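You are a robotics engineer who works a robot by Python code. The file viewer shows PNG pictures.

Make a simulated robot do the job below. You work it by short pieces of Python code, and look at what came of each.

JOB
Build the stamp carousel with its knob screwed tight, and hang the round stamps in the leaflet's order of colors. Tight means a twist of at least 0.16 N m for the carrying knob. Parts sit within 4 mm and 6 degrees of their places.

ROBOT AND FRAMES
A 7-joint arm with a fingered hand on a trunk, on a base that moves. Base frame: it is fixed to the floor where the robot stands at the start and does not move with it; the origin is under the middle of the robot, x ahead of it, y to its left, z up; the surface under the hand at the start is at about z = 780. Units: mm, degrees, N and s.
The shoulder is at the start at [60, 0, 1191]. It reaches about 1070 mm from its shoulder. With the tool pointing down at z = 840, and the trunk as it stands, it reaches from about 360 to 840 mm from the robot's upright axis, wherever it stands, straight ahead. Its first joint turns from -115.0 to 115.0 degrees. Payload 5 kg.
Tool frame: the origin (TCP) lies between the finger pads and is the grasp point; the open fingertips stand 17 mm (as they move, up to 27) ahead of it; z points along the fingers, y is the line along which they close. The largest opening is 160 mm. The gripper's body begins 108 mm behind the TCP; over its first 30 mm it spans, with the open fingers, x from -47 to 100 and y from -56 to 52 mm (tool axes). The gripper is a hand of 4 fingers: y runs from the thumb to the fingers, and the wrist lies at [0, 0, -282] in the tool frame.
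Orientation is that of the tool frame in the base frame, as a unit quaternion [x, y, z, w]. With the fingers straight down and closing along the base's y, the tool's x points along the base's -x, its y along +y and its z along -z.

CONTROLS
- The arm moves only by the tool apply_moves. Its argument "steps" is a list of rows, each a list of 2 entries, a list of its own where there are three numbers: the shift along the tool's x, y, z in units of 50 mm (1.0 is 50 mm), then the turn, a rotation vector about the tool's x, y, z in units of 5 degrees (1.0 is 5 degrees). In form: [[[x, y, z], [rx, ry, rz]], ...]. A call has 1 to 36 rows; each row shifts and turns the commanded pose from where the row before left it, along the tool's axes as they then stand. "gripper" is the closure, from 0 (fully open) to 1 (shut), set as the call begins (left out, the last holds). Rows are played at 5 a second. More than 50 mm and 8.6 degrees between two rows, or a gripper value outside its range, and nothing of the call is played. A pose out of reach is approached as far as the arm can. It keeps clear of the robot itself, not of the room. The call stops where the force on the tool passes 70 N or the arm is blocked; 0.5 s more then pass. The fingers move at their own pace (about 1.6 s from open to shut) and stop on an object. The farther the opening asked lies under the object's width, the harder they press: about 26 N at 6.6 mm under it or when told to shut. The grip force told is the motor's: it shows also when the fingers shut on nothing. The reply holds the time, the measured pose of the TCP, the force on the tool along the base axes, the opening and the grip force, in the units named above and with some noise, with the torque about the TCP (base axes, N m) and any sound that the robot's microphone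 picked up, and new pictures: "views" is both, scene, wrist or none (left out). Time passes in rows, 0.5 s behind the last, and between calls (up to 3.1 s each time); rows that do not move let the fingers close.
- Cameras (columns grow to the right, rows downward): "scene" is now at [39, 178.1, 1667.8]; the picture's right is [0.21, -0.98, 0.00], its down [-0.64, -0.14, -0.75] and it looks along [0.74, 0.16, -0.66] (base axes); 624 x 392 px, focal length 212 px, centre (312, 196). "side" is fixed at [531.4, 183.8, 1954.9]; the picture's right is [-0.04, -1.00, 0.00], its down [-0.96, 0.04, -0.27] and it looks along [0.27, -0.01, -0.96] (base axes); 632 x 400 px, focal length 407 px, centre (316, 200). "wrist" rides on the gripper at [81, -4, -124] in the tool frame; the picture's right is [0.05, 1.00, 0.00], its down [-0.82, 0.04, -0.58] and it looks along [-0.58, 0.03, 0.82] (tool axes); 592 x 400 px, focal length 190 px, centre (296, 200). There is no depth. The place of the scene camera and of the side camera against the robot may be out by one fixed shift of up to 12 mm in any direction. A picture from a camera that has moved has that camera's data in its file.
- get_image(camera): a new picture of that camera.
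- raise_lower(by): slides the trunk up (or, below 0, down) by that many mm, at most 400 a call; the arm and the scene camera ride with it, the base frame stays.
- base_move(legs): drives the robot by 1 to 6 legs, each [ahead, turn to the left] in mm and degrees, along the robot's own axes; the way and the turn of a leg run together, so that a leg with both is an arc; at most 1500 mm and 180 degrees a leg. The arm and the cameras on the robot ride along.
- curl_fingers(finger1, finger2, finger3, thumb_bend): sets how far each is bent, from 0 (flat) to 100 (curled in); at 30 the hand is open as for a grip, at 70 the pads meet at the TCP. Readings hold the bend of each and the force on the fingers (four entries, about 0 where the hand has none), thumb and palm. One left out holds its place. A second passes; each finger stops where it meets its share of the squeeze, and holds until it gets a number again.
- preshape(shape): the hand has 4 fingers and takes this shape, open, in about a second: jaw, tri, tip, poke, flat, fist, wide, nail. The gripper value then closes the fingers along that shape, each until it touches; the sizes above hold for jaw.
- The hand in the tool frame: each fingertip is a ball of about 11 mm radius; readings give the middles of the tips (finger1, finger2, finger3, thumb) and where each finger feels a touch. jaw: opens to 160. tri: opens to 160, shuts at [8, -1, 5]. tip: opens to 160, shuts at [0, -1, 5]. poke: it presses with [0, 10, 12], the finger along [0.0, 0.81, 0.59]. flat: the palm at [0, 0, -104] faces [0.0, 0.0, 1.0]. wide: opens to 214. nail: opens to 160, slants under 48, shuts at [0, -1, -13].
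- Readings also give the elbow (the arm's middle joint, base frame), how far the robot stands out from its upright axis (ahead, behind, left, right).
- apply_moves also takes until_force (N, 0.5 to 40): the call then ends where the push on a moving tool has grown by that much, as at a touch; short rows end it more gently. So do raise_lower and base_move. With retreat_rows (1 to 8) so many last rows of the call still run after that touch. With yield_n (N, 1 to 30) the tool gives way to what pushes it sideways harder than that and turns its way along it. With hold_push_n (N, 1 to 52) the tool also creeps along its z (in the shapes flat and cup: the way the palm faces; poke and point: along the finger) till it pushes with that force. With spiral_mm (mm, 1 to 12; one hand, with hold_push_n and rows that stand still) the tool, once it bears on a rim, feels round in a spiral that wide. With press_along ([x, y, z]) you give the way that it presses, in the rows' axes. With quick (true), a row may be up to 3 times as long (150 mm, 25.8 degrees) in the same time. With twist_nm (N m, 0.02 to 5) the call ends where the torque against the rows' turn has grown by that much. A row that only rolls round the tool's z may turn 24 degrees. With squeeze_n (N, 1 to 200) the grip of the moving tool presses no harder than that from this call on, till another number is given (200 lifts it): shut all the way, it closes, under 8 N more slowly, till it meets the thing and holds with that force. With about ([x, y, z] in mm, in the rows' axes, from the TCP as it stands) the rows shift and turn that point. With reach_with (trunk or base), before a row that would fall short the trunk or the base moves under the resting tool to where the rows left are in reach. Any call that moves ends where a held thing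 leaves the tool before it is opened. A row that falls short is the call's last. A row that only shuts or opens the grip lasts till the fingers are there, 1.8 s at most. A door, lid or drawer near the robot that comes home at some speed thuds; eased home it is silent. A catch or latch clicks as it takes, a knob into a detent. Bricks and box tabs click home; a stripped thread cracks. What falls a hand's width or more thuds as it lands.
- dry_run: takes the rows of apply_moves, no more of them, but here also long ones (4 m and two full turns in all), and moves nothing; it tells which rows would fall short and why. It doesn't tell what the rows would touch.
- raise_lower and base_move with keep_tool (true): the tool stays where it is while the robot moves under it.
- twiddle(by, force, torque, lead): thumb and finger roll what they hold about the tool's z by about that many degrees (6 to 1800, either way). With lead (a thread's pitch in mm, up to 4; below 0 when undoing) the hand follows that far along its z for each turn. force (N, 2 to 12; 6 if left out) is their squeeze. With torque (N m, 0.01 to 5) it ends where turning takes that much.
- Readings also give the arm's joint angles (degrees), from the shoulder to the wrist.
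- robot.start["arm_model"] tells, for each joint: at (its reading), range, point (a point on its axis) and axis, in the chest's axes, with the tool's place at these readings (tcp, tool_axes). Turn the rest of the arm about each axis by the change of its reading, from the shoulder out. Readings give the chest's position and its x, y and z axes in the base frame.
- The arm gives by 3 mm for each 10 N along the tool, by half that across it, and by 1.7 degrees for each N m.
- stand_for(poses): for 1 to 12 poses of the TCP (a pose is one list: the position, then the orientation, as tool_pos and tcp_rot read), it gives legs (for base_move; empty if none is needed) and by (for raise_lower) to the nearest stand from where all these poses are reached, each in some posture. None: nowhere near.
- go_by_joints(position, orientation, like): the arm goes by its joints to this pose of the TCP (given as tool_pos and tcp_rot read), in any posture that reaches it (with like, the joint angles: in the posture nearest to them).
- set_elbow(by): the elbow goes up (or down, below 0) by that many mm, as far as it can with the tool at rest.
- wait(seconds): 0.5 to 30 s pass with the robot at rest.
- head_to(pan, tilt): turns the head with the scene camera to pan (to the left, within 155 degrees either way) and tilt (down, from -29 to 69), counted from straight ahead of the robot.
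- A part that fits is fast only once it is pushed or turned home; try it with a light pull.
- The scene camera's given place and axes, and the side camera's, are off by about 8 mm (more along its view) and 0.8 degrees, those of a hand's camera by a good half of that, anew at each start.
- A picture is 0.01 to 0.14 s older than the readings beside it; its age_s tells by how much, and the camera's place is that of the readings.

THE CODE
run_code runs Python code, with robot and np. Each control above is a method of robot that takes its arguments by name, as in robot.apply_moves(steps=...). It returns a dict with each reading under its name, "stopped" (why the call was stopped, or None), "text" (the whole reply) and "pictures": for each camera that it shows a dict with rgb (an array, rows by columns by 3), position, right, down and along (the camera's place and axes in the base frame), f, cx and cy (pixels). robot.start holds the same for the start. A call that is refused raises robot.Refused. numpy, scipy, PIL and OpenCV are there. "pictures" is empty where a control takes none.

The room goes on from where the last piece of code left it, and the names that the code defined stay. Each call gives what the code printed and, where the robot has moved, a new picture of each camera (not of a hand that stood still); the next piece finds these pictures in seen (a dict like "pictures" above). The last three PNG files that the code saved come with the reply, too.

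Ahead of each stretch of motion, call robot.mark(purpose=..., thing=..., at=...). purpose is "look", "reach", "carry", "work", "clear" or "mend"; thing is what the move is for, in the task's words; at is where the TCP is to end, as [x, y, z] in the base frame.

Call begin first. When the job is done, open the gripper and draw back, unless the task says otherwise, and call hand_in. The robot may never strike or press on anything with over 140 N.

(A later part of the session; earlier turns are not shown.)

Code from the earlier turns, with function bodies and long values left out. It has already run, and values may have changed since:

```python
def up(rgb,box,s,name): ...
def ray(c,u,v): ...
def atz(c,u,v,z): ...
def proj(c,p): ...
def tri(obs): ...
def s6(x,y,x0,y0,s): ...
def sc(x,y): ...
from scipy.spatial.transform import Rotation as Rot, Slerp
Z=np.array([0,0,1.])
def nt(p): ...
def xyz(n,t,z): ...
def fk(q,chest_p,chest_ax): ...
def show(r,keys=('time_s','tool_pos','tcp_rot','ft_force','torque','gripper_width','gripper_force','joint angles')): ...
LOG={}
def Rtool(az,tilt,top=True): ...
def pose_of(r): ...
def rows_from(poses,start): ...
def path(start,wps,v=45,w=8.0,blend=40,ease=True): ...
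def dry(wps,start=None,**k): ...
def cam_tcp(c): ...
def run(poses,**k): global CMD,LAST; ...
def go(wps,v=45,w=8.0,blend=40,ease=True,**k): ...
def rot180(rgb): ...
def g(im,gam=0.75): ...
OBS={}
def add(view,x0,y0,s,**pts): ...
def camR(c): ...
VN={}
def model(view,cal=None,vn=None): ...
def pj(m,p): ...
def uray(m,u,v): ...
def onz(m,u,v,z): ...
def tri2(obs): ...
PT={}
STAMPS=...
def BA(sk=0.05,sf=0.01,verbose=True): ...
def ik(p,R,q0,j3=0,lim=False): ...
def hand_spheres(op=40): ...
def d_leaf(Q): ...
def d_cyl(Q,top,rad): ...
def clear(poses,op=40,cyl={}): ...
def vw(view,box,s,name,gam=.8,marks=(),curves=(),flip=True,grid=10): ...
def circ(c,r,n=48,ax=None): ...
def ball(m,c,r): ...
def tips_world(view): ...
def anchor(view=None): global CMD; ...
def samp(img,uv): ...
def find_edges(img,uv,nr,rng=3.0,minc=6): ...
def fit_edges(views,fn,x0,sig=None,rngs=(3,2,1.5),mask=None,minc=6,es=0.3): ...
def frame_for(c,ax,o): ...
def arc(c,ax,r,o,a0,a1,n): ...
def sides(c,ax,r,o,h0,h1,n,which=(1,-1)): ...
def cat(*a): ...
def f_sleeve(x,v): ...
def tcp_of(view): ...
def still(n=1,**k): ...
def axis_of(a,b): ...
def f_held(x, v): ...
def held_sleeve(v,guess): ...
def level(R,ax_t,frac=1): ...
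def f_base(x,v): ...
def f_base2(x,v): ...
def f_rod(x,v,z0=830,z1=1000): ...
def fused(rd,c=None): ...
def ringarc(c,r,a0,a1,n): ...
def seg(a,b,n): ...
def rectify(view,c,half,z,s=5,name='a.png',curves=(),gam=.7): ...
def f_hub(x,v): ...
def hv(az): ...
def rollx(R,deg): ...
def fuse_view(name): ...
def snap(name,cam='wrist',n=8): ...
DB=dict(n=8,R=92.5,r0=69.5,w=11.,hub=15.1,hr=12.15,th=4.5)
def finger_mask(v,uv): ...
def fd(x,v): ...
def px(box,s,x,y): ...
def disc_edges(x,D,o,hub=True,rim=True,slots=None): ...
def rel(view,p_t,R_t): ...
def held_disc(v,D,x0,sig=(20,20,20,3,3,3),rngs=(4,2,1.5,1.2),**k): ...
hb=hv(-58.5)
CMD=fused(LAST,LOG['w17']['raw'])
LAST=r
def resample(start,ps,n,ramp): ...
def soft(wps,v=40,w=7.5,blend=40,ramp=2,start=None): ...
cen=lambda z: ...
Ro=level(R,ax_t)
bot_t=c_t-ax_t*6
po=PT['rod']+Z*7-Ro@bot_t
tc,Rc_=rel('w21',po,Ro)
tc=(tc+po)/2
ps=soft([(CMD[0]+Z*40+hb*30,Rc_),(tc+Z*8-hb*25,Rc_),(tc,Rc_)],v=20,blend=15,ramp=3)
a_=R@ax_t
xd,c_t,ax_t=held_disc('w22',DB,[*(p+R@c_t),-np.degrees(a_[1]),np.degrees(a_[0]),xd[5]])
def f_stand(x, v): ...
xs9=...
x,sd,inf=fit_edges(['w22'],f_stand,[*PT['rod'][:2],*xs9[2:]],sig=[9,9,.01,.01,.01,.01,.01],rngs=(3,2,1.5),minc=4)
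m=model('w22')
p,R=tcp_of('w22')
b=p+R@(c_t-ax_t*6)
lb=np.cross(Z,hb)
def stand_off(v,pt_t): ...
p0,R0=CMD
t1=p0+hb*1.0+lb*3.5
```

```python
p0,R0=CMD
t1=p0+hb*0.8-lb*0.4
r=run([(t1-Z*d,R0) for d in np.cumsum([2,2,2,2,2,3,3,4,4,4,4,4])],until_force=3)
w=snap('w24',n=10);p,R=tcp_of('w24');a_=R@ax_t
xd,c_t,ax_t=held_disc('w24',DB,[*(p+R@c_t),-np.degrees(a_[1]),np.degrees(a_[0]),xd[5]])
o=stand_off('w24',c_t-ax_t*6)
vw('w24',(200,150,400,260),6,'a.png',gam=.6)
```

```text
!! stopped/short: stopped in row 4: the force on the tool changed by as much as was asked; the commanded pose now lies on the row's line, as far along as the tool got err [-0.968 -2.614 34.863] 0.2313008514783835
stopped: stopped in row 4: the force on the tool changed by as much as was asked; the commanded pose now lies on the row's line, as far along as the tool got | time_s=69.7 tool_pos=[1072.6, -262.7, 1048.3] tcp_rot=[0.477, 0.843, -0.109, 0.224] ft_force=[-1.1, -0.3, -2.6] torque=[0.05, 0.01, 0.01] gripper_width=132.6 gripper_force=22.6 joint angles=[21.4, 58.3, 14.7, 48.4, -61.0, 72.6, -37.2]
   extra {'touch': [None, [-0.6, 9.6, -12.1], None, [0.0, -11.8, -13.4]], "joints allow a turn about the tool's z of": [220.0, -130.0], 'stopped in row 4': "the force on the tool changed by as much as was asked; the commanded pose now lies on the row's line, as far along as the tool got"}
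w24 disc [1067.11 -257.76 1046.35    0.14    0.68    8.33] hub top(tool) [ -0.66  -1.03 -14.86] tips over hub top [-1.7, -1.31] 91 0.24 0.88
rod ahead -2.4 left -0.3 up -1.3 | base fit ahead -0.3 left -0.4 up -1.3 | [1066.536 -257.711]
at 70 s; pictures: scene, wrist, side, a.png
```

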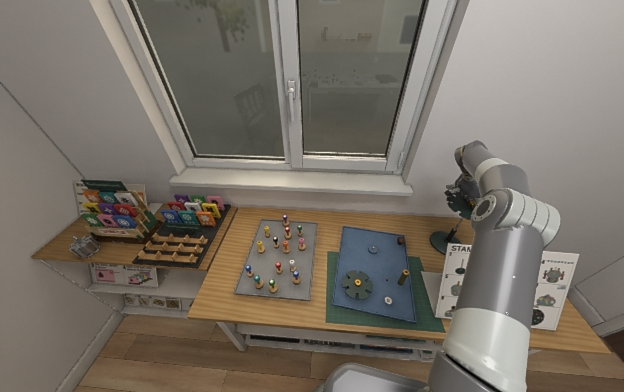

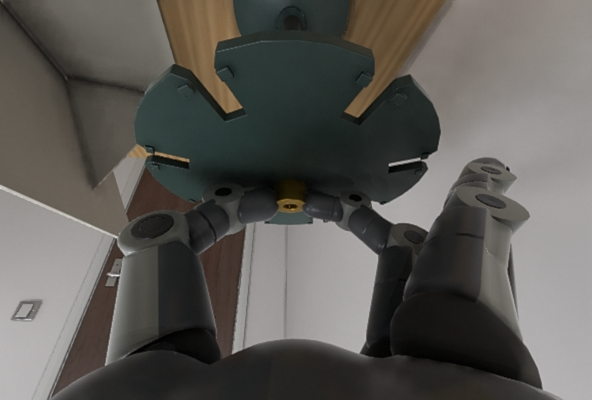

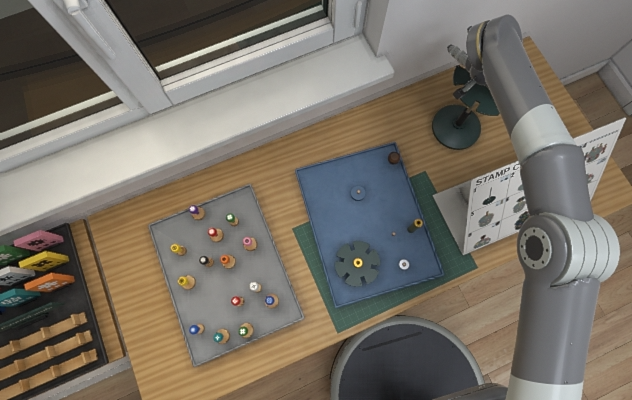

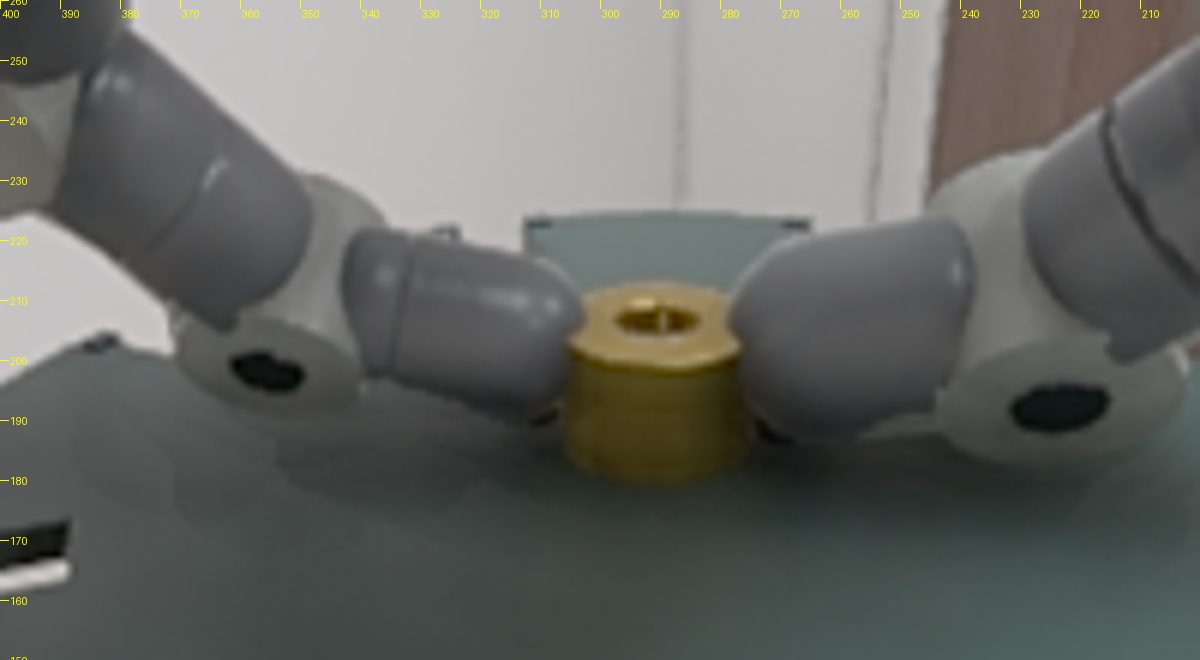

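```python
p0,R0=CMD
t1=p0-hb*2.2-lb*0.3
r=run([((p0+t1)/2+Z*.4,R0),(t1+Z*.3,R0),(t1,R0)]+[(t1-Z*d,R0) for d in np.cumsum([1,1.5,2,2,2,3,3,4,4,4,4,4])],until_force=4)
w=snap('w25',n=10);p,R=tcp_of('w25');a_=R@ax_t
xd,c_t,ax_t=held_disc('w25',DB,[*(p+R@c_t),-np.degrees(a_[1]),np.degrees(a_[0]),xd[5]])
o=stand_off('w25',c_t-ax_t*7.3)
vw('w25',(200,150,400,260),6,'a.png',gam=.6)
```

```text
err [-1.1  0.7 -0.9] 0.15 stopped: None | time_s=73.0 tool_pos=[1070.1, -260.3, 1012.9] tcp_rot=[0.478, 0.843, -0.11, 0.224] ft_force=[0.2, 0.5, -4.4] torque=[-0.03, -0.05, -0.01] gripper_width=132.5 gripper_force=22.6 joint angles=[21.3, 59.6, 14.2, 51.0, -60.8, 68.6, -33.3]
   extra {'touch': [None, [0.0, 9.1, -12.1], None, [-0.3, -11.8, -13.5]], "joints allow a turn about the tool's z of": [250.0, -140.0]}
w25 disc [1065.62 -255.74 1010.75   -0.32    0.53    8.06] hub top(tool) [ -0.57  -1.01 -14.62] tips over hub top [-1.44, -1.09] 89 0.22 0.87
rod ahead 0.0 left -0.1 up 35.6 | base fit ahead 1.8 left -0.1 up 35.5 | [1066.38  -257.385]
at 73 s; pictures: scene, wrist, side, a.png
```

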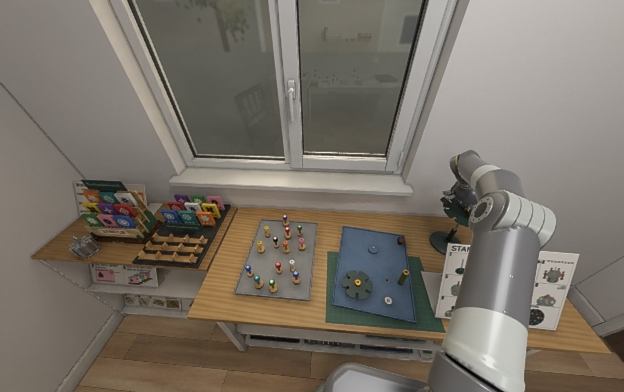

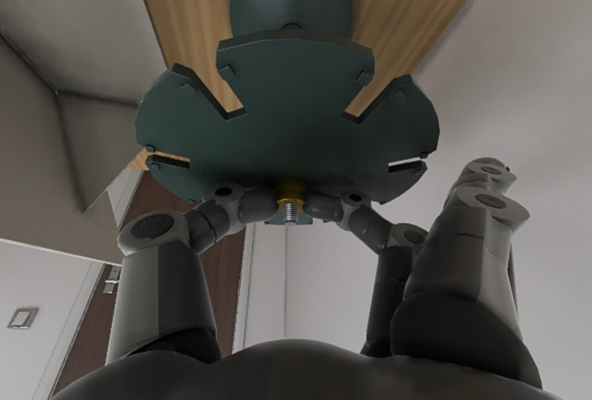

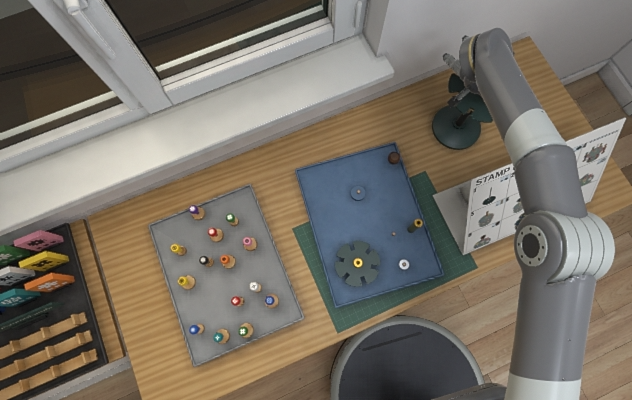

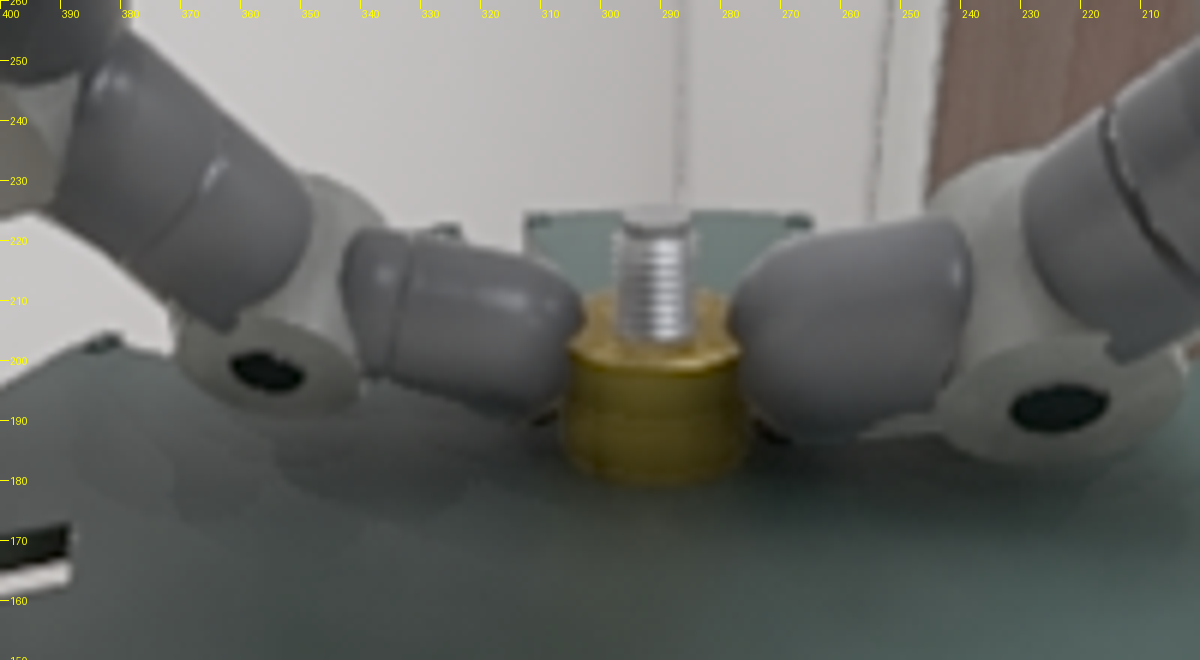

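```python
p0,R0=CMD
print('tilt',np.degrees(np.arccos(-R0[2,2])))
r=run([(p0-Z*d,R0) for d in np.cumsum([4,8]+[11]*5+[8,5])])
if not r['stopped'] and np.linalg.norm(r['ft_force'][:2])<2.5:
    p0,R0=CMD
    r=run([(p0-Z*d,R0) for d in np.cumsum([4]*8+[2]*7)],until_force=4.5)
w=snap('w26',n=10);p,R=tcp_of('w26');a_=R@ax_t
xd,c_t,ax_t=held_disc('w26',DB,[*(p+R@c_t),-np.degrees(a_[1]),np.degrees(a_[0]),xd[5]])
print(r['finger forces'])
up(rot180(g(w['rgb'],.85)),(0,0,592,400),2.2,'a.png')
```

```text
tilt 28.84652978684944
err [ 0.3  0.9 -1.8] 0.2 stopped: None | time_s=75.2 tool_pos=[1071.5, -260.1, 932.0] tcp_rot=[0.478, 0.842, -0.11, 0.224] ft_force=[-0.2, 0.3, -4.4] torque=[-0.02, -0.03, -0.04] gripper_width=132.5 gripper_force=23.1 joint angles=[20.7, 65.1, 12.6, 52.5, -60.8, 61.1, -26.5]
   extra {'touch': [None, [-0.4, 10.0, -12.9], None, [0.2, -12.0, -14.0]], "joints allow a turn about the tool's z of": [210.0, -150.0]}
!! stopped/short: stopped in row 14: the force on the tool changed by as much as was asked; the commanded pose now lies on the row's line, as far along as the tool got err [-0.795  1.781  7.3  ] 0.1565758867562105
stopped: stopped in row 14: the force on the tool changed by as much as was asked; the commanded pose now lies on the row's line, as far along as the tool got | time_s=78.5 tool_pos=[1070.4, -259.2, 895.1] tcp_rot=[0.478, 0.842, -0.109, 0.224] ft_force=[-0.7, -0.6, -1.5] torque=[0.02, -0.01, 0.0] gripper_width=132.5 gripper_force=23.7 joint angles=[20.3, 68.4, 11.8, 51.4, -60.7, 58.5, -24.3]
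   extra {'touch': [None, [-0.3, 10.3, -12.3], None, [-0.5, -11.9, -14.0]], "joints allow a turn about the tool's z of": [240.0, -150.0], 'stopped in row 14': "the force on the tool changed by as much as was asked; the commanded pose now lies on the row's line, as far along as the tool got"}
w26 disc [1065.8  -255.25  893.2    -0.01    0.47    7.98] hub top(tool) [ -0.53  -1.18 -14.55] tips over hub top [-1.38, -0.97] 93 0.27 0.88
[0.0, 23.2, 0.1, 0.1, 23.8, 0.0]
at 78 s; pictures: scene, wrist, side, a.png
```

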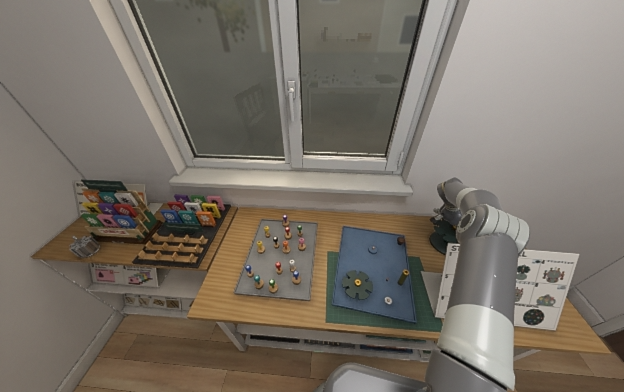

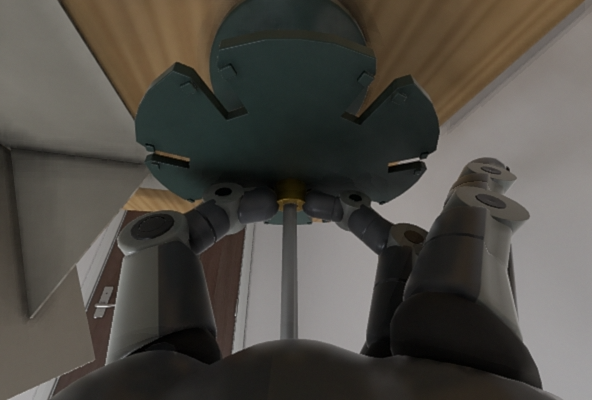

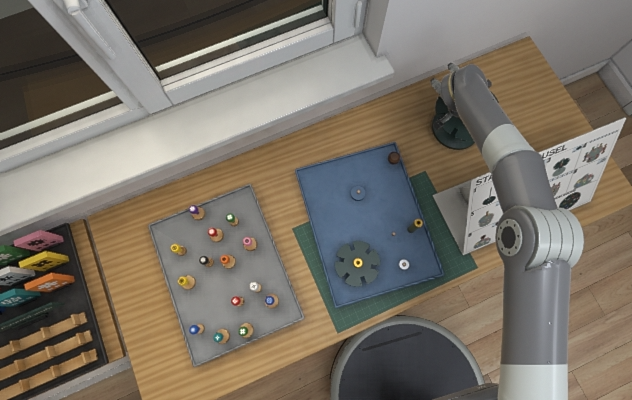

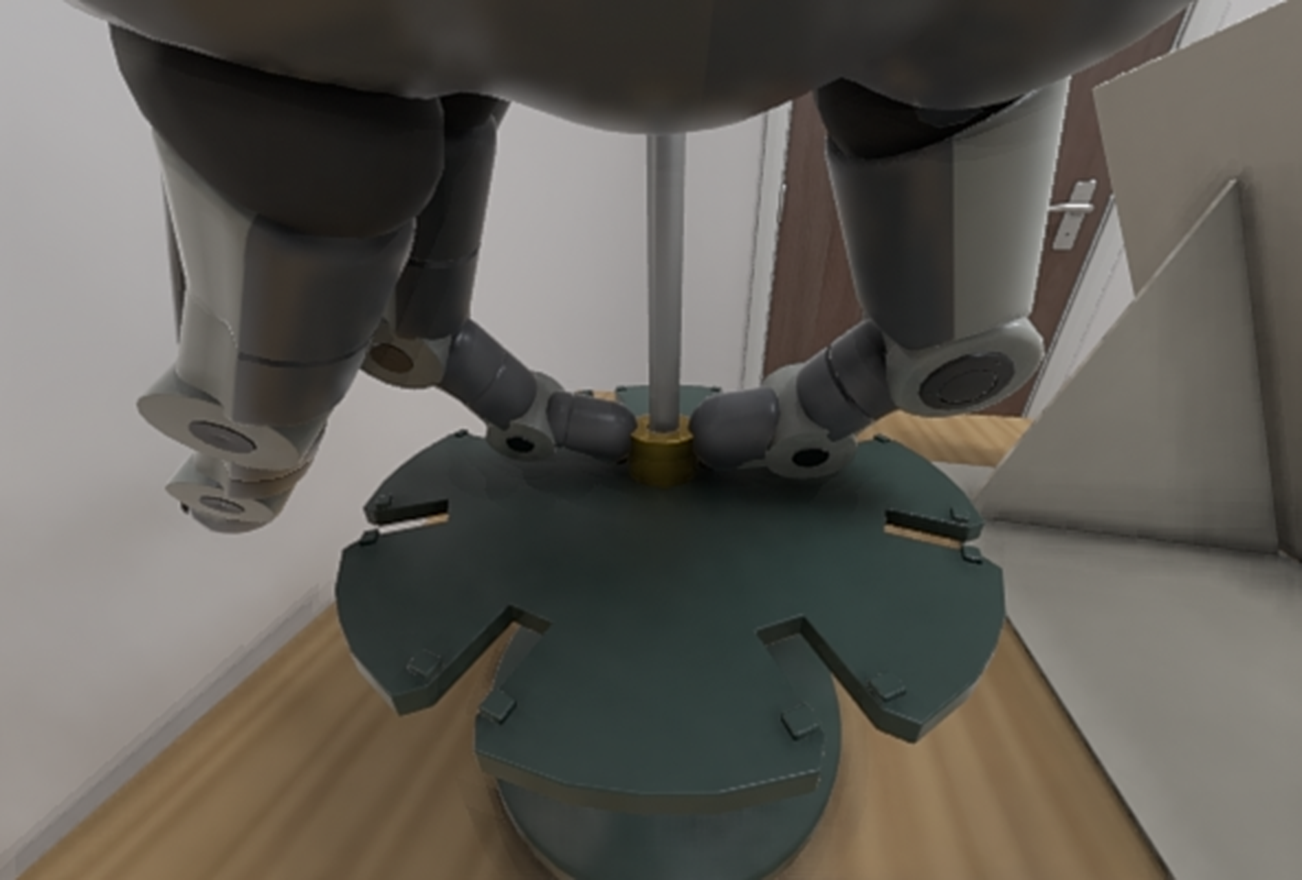

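```python
XD=xd.copy()
def onx(view,u,v,x0):
    p,R=tcp_of(view);o,d=uray(model(view),u,v);o=R.T@(o-p);d=R.T@d;return (o+d*(x0-o[0])/d[0]).round(1)
f=lambda x,y:(592-x/2.6,400-y/2.6)
print('open47',[onx('w3',*f(*a),b) for a,b in[((585,535),10),((472,425),12),((958,545),12),((1122,453),14),((268,598),40),((268,517),42)]])
print('shut',[onx('w6',*f(*a),b) for a,b in[((645,541),10),((530,440),12),((908,545),12),((1078,465),14),((366,621),40),((317,533),42)]])
# stamp profile from the two early wrist views
def stamp_pts(x,top,o,ax=Z,foot=True,neck=True):
    rk,hk,rn,hn0,rf,hf,H=x
    P_=[sides(top,ax,rk,o,-hk+2,-5,8)]
    if neck:P_.append(sides(top,ax,rn,o,-hn0-14,-hn0-2,8))
    if foot:P_+=[arc(top-ax*H,ax,rf,o,-70,70,16),arc(top-ax*(H-hf),ax,rf,o,95,140,5),arc(top-ax*(H-hf),ax,rf,o,220,265,5)]
    return cat(*P_)
for k in STAMPS:print(k,PT[k].round(1),end='; ')
m=model('w1');cv=[]
for k,rf in(('blueB',20),('redS',13.5),('white',13.5)):
    t=PT[k];cv+=[pj(m,circ(t-Z*2,12,20)),pj(m,circ(t-Z*20,12,20)),pj(m,circ(t-Z*71,rf,30)),pj(m,circ(t-Z*57,rf,30))]
vw('w1',(465,45,575,115),14,'a.png',curves=cv)
```

```text
open47 [array([ 10. ,  51.9, -11.8]), array([ 12. ,  61.3, -53.3]), array([ 12. , -45.3, -17.7]), array([ 14. , -64.1, -54.3]), array([ 40. , 105.4, -28.9]), array([ 42. ,  75.5, -62.6])]
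shut [array([ 10. ,  36. , -10.1]), array([ 12. ,  51.1, -49.7]), array([ 12. , -33. , -16.7]), array([ 14. , -57.8, -50.6]), array([ 40. ,  91.2, -18.9]), array([ 42. ,  71. , -58.7])]
redB [751.5 474.4 856.1]; orange [675.4 438.3 856.1]; yellowB [622.2 549.1 856. ]; greenB [489.6 388.  856. ]; teal [477.2 451.7 856.4]; blueB [564.1 319.4 856.1]; purple [817.7 529.  856.2]; pink [722.1 377.9 855.8]; white [601.4 359.8 856.1]; redS [566.5 409.  855.6]; black [676.  495.2 856.3]; yellowS [710.7 572.4 855.7]; blueS [498.4 514.7 856. ]; greenS [790.  425.9 855.9];
at 78 s; pictures: a.png
```

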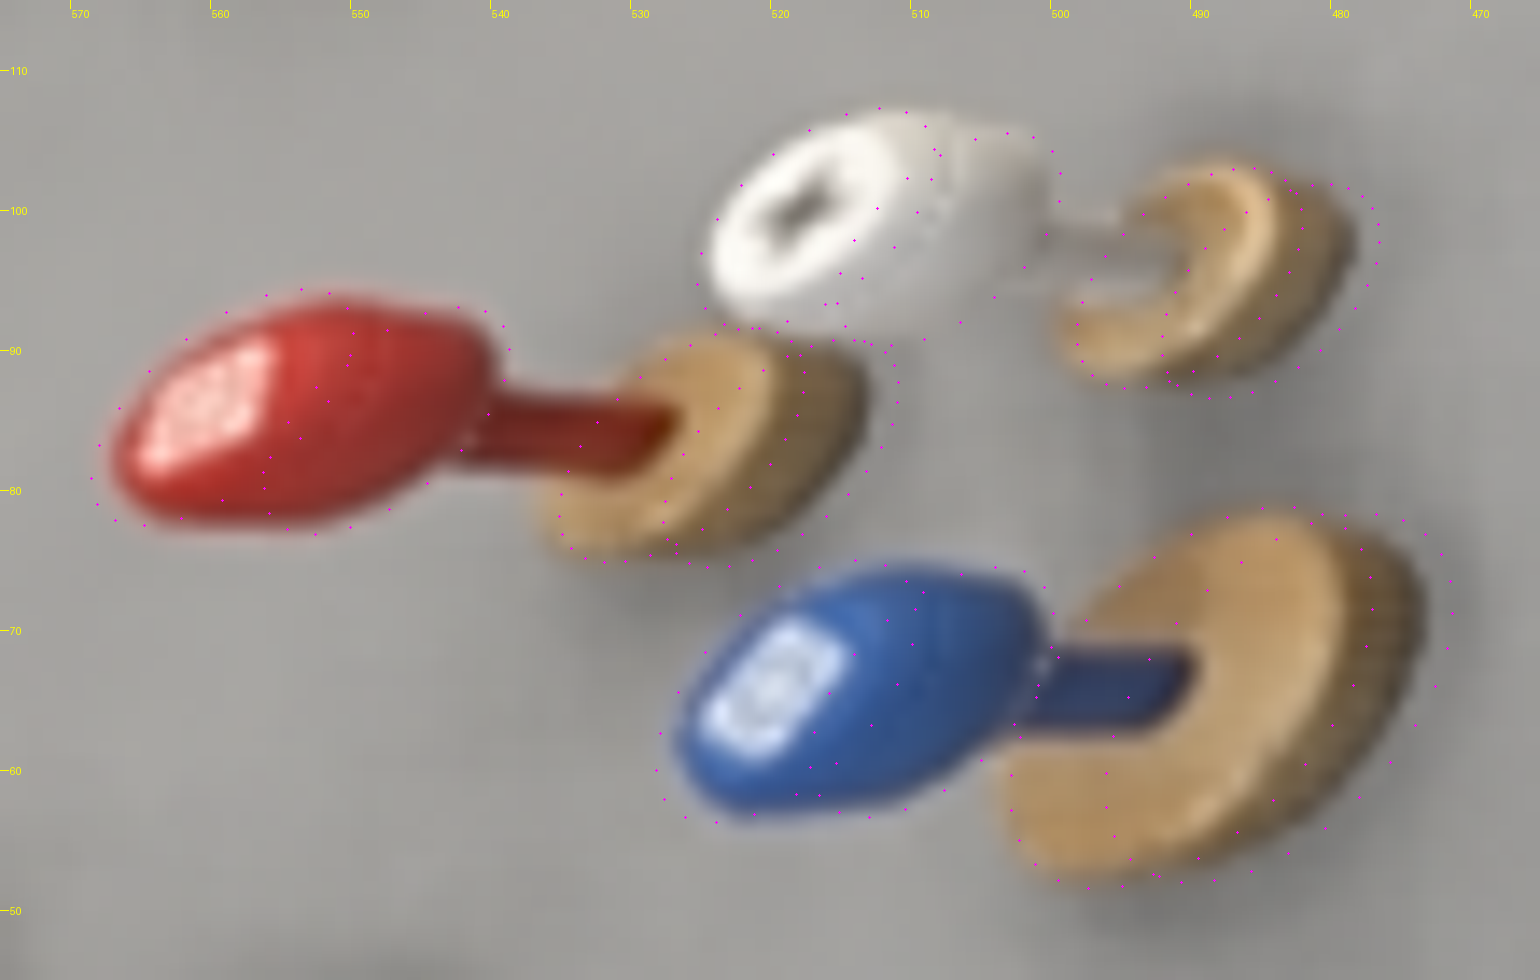

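```python
def hand_spheres(op=40,creep=True):
    h=op/2+11
    S_=[([0,h,6],11.5),([0,h+9,-2],11.5),([0,h+18,-11],15),([0,h*.7+33,-32],14),([0,45+h*.45,-52],18),([0,48,-90],18),
        ([0,-h-3,6],14),([0,-h-12,-17],18),([0,-h*.7-30,-36],15),([0,-50-h*.4,-53],21),([0,-50,-90],20)]
    for x in(29,-29):
        S_+=[([x,124,-14],12.5),([x,105,-29],15),([x,90,-46],14),([x,75,-62],18),([x,55,-90],18)]
        if creep:S_+=[([x,113,-5],12.5),([x,96,4],12.5),([x,91,-19],15)]
    S_+=[([0,0,-150],52),([0,0,-200],50),([0,0,-250],52),([0,0,-282],55),([86,-4,-132],19),([60,-4,-150],14)]
    return np.array([a for a,b in S_],float),np.array([b for a,b in S_],float)
TILT=25
GS=np.array([0,-2.3,5.0])
def pick_pose(k,az,top=None,tilt=None):
    R=Rtool(az,tilt or TILT,False);t=PT[k] if top is None else top
    return np.array(t)-Z*10.5-R@GS,R
def scan(k,others,azs=range(-40,101,10)):
    Sx,Sr=hand_spheres(42);out=[]
    for az in azs:
        p,R=pick_pose(k,az);Q=p+Sx@R.T
        cl=min([(d_cyl(Q,PT[o],12)-Sr).min() for o in others]+[99])
        q,e,pts=ik(p,R,[-40,50,10,80,-40,40,-30],10)
        sh=np.linalg.norm(pts[5]-pts[1])
        out.append((az,round(cl),e<.5 and sh<772,round(q[5]),round(sh)))
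    return out
order=['greenB','teal','blueB','purple','pink','redB','orange','yellowB'];small=STAMPS[8:]
for i,k in enumerate(order):
    o=scan(k,order[i+1:]+small)
    print(k.ljust(8),' '.join(f"{a}:{c}{'' if ok else 'x'}({j6})" for a,c,ok,j6,sh in o))
```

```text
greenB   -40:9(67) -30:-6(61) -20:-12(55) -10:-8(50) 0:-11(44) 10:-11(38) 20:-6(32) 30:3(27) 40:12(22) 50:20(-17) 60:26(-12) 70:27(-8) 80:24(-5) 90:18(-8) 100:13(-13)
teal     -40:-6(76) -30:-10(70) -20:-10(63) -10:-5(57) 0:3(50) 10:12(44) 20:21(37) 30:27(31) 40:33(25) 50:35(18) 60:31(12) 70:28(6) 80:28(1) 90:27(7) 100:29(13)
blueB    -40:-11(58) -30:-11(53) -20:-15(48) -10:-8(42) 0:1(37) 10:-9(32) 20:-7(27) 30:6(-22) 40:21(-18) 50:36(-14) 60:31(-10) 70:26(-8) 80:20(-9) 90:14(-13) 100:9(-18)
purple   -40:15x(89) -30:15x(86) -20:18x(83) -10:23x(79) 0:29x(76) 10:31x(65) 20:23(55) 30:8(48) 40:-7(43) 50:-12(41) 60:-10(42) 70:0(45) 80:-8(52) 90:-9x(63) 100:-7x(76)
pink     -40:-15(71) -30:-12(63) -20:-3(56) -10:-10(48) 0:-10(41) 10:-12(34) 20:-2(27) 30:-3(21) 40:-1(15) 50:1(11) 60:4(10) 70:-5(15) 80:-12(21) 90:-11(28) 100:1(36)
redB     -40:15x(99) -30:19x(85) -20:12(73) -10:-6(63) 0:-15(54) 10:-12(46) 20:-1(39) 30:-9(32) 40:-9(27) 50:-6(24) 60:-5(24) 70:-1(27) 80:1(32) 90:-10(39) 100:-8(47)
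orange   -40:0(79) -30:-12(70) -20:-11(62) -10:-11(55) 0:-11(47) 10:-12(40) 20:-5(33) 30:-1(26) 40:-3(20) 50:4(15) 60:19(12) 70:1(14) 80:-13(19) 90:-12(26) 100:-4(33)
yellowB  -40:12x(104) -30:27x(101) -20:43(83) -10:37(72) 0:31(62) 10:26(54) 20:21(46) 30:14(38) 40:9(32) 50:6(26) 60:5(23) 70:7(22) 80:-5(24) 90:-12(29) 100:-3(36)
at 78 s; pictures: none, as the robot has not moved
```

```python
ROLL=6
def Rst(az,tilt,roll=None):
    return Rot.from_rotvec(hv(az)*np.radians(ROLL if roll is None else roll)).as_matrix()@Rtool(az,tilt,False)
def pick_pose(k,az,tilt,top=None):
    R=Rst(az,tilt);t=PT[k] if top is None else top
    return np.array(t)-Z*10.5-R@GS,R
def scan(k,others,tilt,azs=range(-40,71,10)):
    Sx,Sr=hand_spheres(42,False);out=[]
    for az in azs:
        p,R=pick_pose(k,az,tilt);Q=p+Sx@R.T
        cl=min([(d_cyl(Q,PT[o],12)-Sr).min() for o in others]+[99])
        q,e,pts=ik(p,R,[-40,50,10,80,-40,40,-30],10)
        sh=np.linalg.norm(pts[5]-pts[1])
        out.append((az,round(cl),e<.5 and sh<770,round(q[5]),round(sh)))
    return out
for i,k in enumerate(order):
  for tl in ((10,18) if k not in('purple',) else (22,28)):
    o=scan(k,order[i+1:]+small,tl)
    print(k.ljust(8),tl,' '.join(f"{a}:{c}{'' if ok else 'x'}({j6})" for a,c,ok,j6,sh in o))
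for nm,t in(('finger',[0,17,6.2]),('thumb',[0,-23,3.3])):print(nm,(Rst(0,12)@(np.array(t)-GS))[2])
```

```text
greenB   10 -40:23(42) -30:9(38) -20:4(35) -10:0(31) 0:-4(28) 10:-4(25) 20:-3(23) 30:3(21) 40:10(20) 50:18(20) 60:25(21) 70:25(23)
greenB   18 -40:19(51) -30:5(46) -20:-1(41) -10:-2(36) 0:-5(31) 10:-5(26) 20:-2(21) 30:4(16) 40:12(12) 50:20(8) 60:22(6) 70:23(9)
teal     10 -40:2(50) -30:-2(46) -20:-3(42) -10:-1(39) 0:4(35) 10:11(32) 20:19(30) 30:27(28) 40:33(27) 50:30(27) 60:27(28) 70:25(30)
teal     18 -40:0(59) -30:-3(54) -20:-4(49) -10:-1(43) 0:5(38) 10:13(32) 20:21(27) 30:27(22) 40:33(18) 50:31(14) 60:27(13) 70:23(14)
blueB    10 -40:-10(36) -30:-6(32) -20:0(29) -10:8(26) 0:14(23) 10:18(20) 20:23(18) 30:30(17) 40:37(17) 50:36(19) 60:31(21) 70:26(23)
blueB    18 -40:-10(44) -30:-5(39) -20:1(34) -10:8(29) 0:14(25) 10:19(20) 20:25(15) 30:32(10) 40:37(6) 50:36(3) 60:31(6) 70:26(11)
purple   22 -40:12x(84) -30:13x(81) -20:17x(79) -10:22x(76) 0:24x(66) 10:25(57) 20:29(51) 30:16(48) 40:7(47) 50:-2(49) 60:1(54) 70:17x(62)
purple   28 -40:12x(86) -30:11x(82) -20:13x(79) -10:17x(75) 0:22(57) 10:21(47) 20:24(40) 30:12(34) 40:3(32) 50:-5(33) 60:-1(38) 70:16(46)
pink     10 -40:13(51) -30:10(47) -20:16(44) -10:17(41) 0:4(39) 10:3(37) 20:6(36) 30:3(37) 40:3(38) 50:6(40) 60:13(42) 70:13(46)
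pink     18 -40:9(56) -30:8(50) -20:15(44) -10:13(38) 0:-1(33) 10:-1(28) 20:4(24) 30:2(22) 40:3(22) 50:7(24) 60:10(27) 70:9(32)
redB     10 -40:16(71) -30:21(66) -20:27(62) -10:18(58) 0:10(56) 10:6(54) 20:-1(53) 30:-6(53) 40:-9(54) 50:-8(56) 60:-5(59) 70:1(63)
redB     18 -40:14(76) -30:19(67) -20:24(60) -10:12(53) 0:7(47) 10:4(43) 20:1(39) 30:-5(37) 40:-9(36) 50:-9(38) 60:-7(41) 70:-2(46)
orange   10 -40:9(56) -30:2(52) -20:-4(48) -10:-7(45) 0:-9(42) 10:-6(40) 20:0(39) 30:7(39) 40:14(40) 50:18(41) 60:26(43) 70:21(46)
orange   18 -40:6(62) -30:0(56) -20:-5(49) -10:-8(44) 0:-9(38) 10:-5(33) 20:1(29) 30:8(26) 40:14(24) 50:20(25) 60:26(27) 70:15(31)
yellowB  10 -40:34(74) -30:43(68) -20:43(64) -10:37(60) 0:29(56) 10:21(54) 20:15(52) 30:9(51) 40:5(51) 50:3(52) 60:5(54) 70:9(57)
yellowB  18 -40:37(83) -30:45(74) -20:43(66) -10:37(59) 0:32(52) 10:24(46) 20:17(41) 30:10(38) 40:6(35) 50:3(35) 60:3(36) 70:7(39)
finger 0.8500522940676565
thumb -0.5099975397265145
at 78 s; pictures: none, as the robot has not moved
```

```python
PICK=dict(greenB=(-40,12),teal=(15,12),blueB=(-3,12),purple=(20,26),pink=(-15,12),redB=(-25,12),orange=(-43,11),yellowB=(-30,12))
CMD=fused(LAST,LOG['w26']['raw']);p0,R0=CMD
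back=p0-hb*135+Z*62
robot.mark(purpose='clear',thing='big disc',at=back.round().tolist())
ps=[CMD]+soft([(p0+Z*22-hb*6,R0),(p0+Z*45-hb*50,R0),(back,Rst(-50,22,3))],v=35,blend=15,ramp=2)
print(clear(ps,42))
r=run(ps,gripper=0.74)
k='greenB';pg,Rg=pick_pose(k,*PICK[k])
robot.mark(purpose='reach',thing='big green stamp',at=pg.round().tolist())
r=robot.preshape(shape='tip');LAST=r
wps=[(np.array([860,25,950.]),Rst(-42,14)),(pg+Z*75+hv(-45)*80,Rg),(pg+Z*42,Rg)]
ps=soft(wps,v=48,blend=40,ramp=2)
cyl={s_:(PT[s_],12) for s_ in STAMPS};cyl['brass']=(PT['brass'],12)
print(len(ps),clear(ps[:6],160,cyl),clear(ps[6:],42,cyl))
r=run(ps,gripper=0.745)
print(r['fingertips'])
w=snap('w27',n=10);m=model('w27')
vw('w27',(0,0,592,300),2.6,'a.png',gam=.8,marks=[pj(m,PT[k]) for k in STAMPS if (PT[k]-m[0])@m[1][:,2]>30],grid=20)
```

```text
{'rod': (9, 0, 27)}
err [ 0.3 -3.2 -1.5] 0.27 stopped: None | time_s=81.8 tool_pos=[1000.5, -148.1, 956.2] tcp_rot=[0.419, 0.887, -0.057, 0.186] ft_force=[0.9, 0.0, -0.4] torque=[0.02, -0.03, 0.0] gripper_width=41.3 gripper_force=0.0 joint angles=[19.4, 50.8, 16.9, 75.8, -56.4, 53.4, -22.8]
   extra {"joints allow a turn about the tool's z of": [270.0, -150.0]}
18 {'brass': (59, 5, 6)} {'greenB': (20, 11, 6), 'teal': (40, 11, 0), 'blueB': (49, 8, 6), 'white': (55, 8, 0), 'redS': (41, 10, 0), 'blueS': (38, 11, 17)}
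err [-1.5 -2.2 -3.3] 0.61 stopped: None | time_s=86.8 tool_pos=[488.4, 387.8, 889.3] tcp_rot=[0.344, 0.931, 0.012, 0.121] ft_force=[0.6, -0.8, -0.3] torque=[0.04, -0.01, 0.0] gripper_width=40.4 gripper_force=0.1 joint angles=[-38.5, 45.3, 27.2, 101.6, -62.6, 54.7, 44.6]
   extra {"joints allow a turn about the tool's z of": [210.0, -220.0]}
[[29.4, 124.0, -15.0], [0.2, 31.1, 5.4], [-29.8, 125.6, -14.7], [-0.4, -32.4, 3.1]]
at 87 s; pictures: scene, wrist, side, a.png
```

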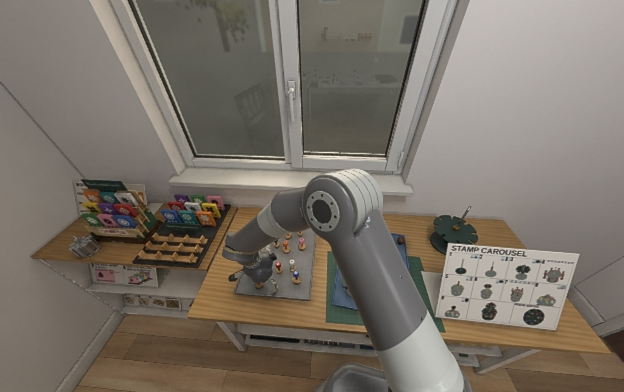

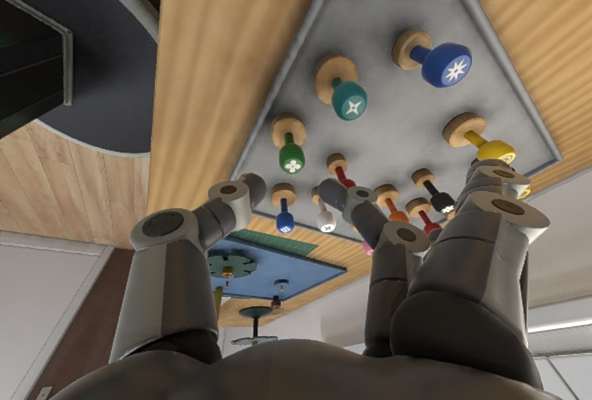

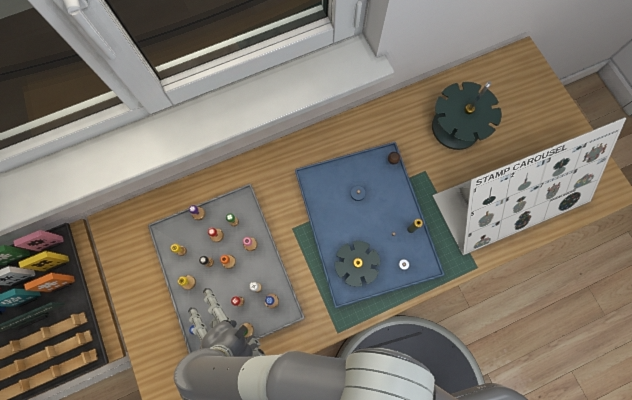

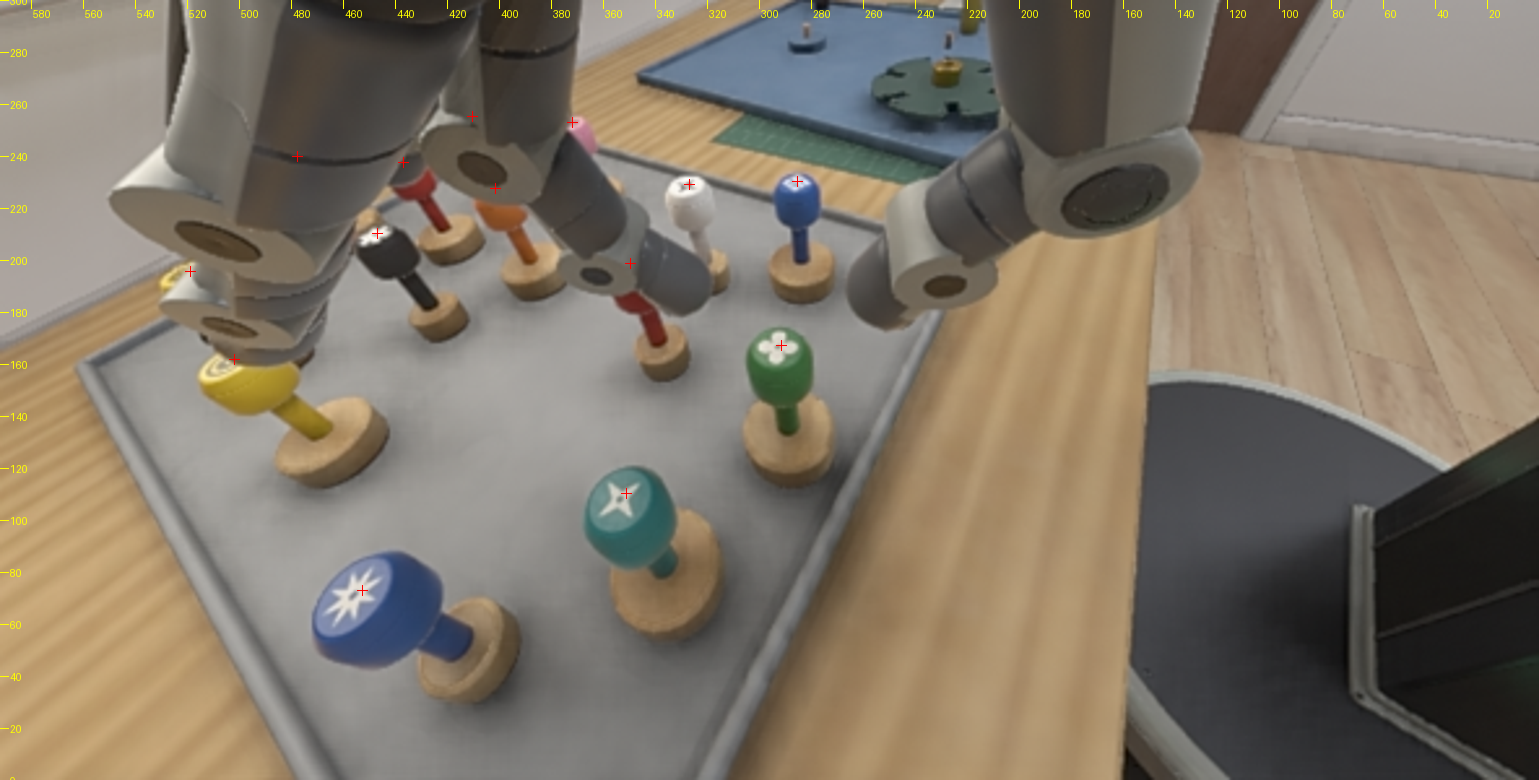

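```python
def addf(view,box,s,**pts):
    for k,(x,y) in pts.items():OBS[(view,k)]=px(box,s,x,y)
addf('w27',(0,0,592,300),2.6,greenB=(778,346),teal=(619,499),blueS=(350,595),blueB=(796,181),white=(687,184),black=(373,234),btBL=(637,76),small=(946,64))
BA(sk=1e-4,sf=1e-4)
for k in STAMPS:print(k,PT[k].round(1),end='; ')
print(PT['rod'])
m=model('w27')
PROF=np.array([[0,8.5],[2,10.3],[5,11.6],[9,12],[14,12],[18,11.3],[21,9.8],[23,8]])
def rings(m,t,rf,ax=Z): return [pj(m,circ(t-ax*h,r_,24,ax)) for h,r_ in[(0,9),(10.5,12),(23,8),(56,4.2),(57,rf),(69.5,rf)]]
vw('w27',(265,45,385,185),9,'a.png',curves=rings(m,PT['greenB'],19.5)+rings(m,PT['teal'],19.5))
vw('w27',(255,175,345,240),14,'b.png',curves=rings(m,PT['blueB'],19.5))
```

```text
cost 102.32568594709107
w [-0.292 -0.165  0.072  2.675 -0.856  0.798  0.    -0.   ] +- [0.09  0.089 0.072 0.941 1.423 0.972 0.    0.   ]
s [-0.423 -0.36   0.244 -8.058  3.643  8.151 -0.     0.   ] +- [0.184 0.178 0.139 2.985 2.917 1.759 0.    0.   ]
c [  0.096  -0.875   0.043 -10.339   1.544  -4.372   0.     -0.   ] +- [0.155 0.143 0.112 2.272 2.662 1.701 0.    0.   ]
c0 rms 0.23 [-0.05 -0.02 -0.02 -0.05 -0.08 -0.11] []
c2 rms 0.24 [ 0.05 -0.    0.02  0.    0.08  0.09] []
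s2 rms 0.19 [-0.01 -0.01  0.01 -0.04  0.02  0.04] []
w0 rms 0.27 [-0.09  0.03  0.05 -0.17 -0.22 -0.49] []
w1 rms 0.26 [ 0.    0.01  0.03  0.37  0.29 -0.15] [('lfBL', [0.2, 1.2])]
w10 rms 0.34 [ 0.01 -0.08 -0.1   0.29  0.21  1.66] [('brass', [1.0, 0.4])]
w2 rms 0.04 [ 0.04 -0.05 -0.03 -0.04 -0.15  0.24] []
w21 rms 0.08 [-0.   -0.06  0.01 -0.46  0.02 -0.02] []
w27 rms 0.33 [-0.15  0.02  0.03 -0.53 -0.11  0.38] []
w3 rms 0.35 [-0.03 -0.01  0.01 -0.21 -0.34 -0.7 ] [('btFR', [0.2, -1.2])]
w4 rms 0.18 [ 0.08 -0.    0.02  0.52  0.32  0.14] []
w6 rms 0.15 [ 0.06  0.13  0.02  0.3  -0.24 -0.48] []
w7 rms 0.13 [ 0.04  0.02 -0.04 -0.    0.2  -0.08] []
redB [751.8 475.3 857.2]; orange [675.6 439.2 857.1]; yellowB [622.4 550.3 857.1]; greenB [489.6 388.9 857.1]; teal [477.2 453.4 857. ]; blueB [564.1 319.9 857.4]; purple [818.2 530.  857.2]; pink [722.2 378.7 856.9]; white [601.5 360.4 857.4]; redS [566.6 409.8 856.8]; black [676.3 496.3 857.6]; yellowS [711.1 573.4 857. ]; blueS [498.6 516.2 857.4]; greenS [790.2 426.7 857.2]; [1065.316 -255.809 1039.271]
at 87 s; pictures: a.png, b.png
```

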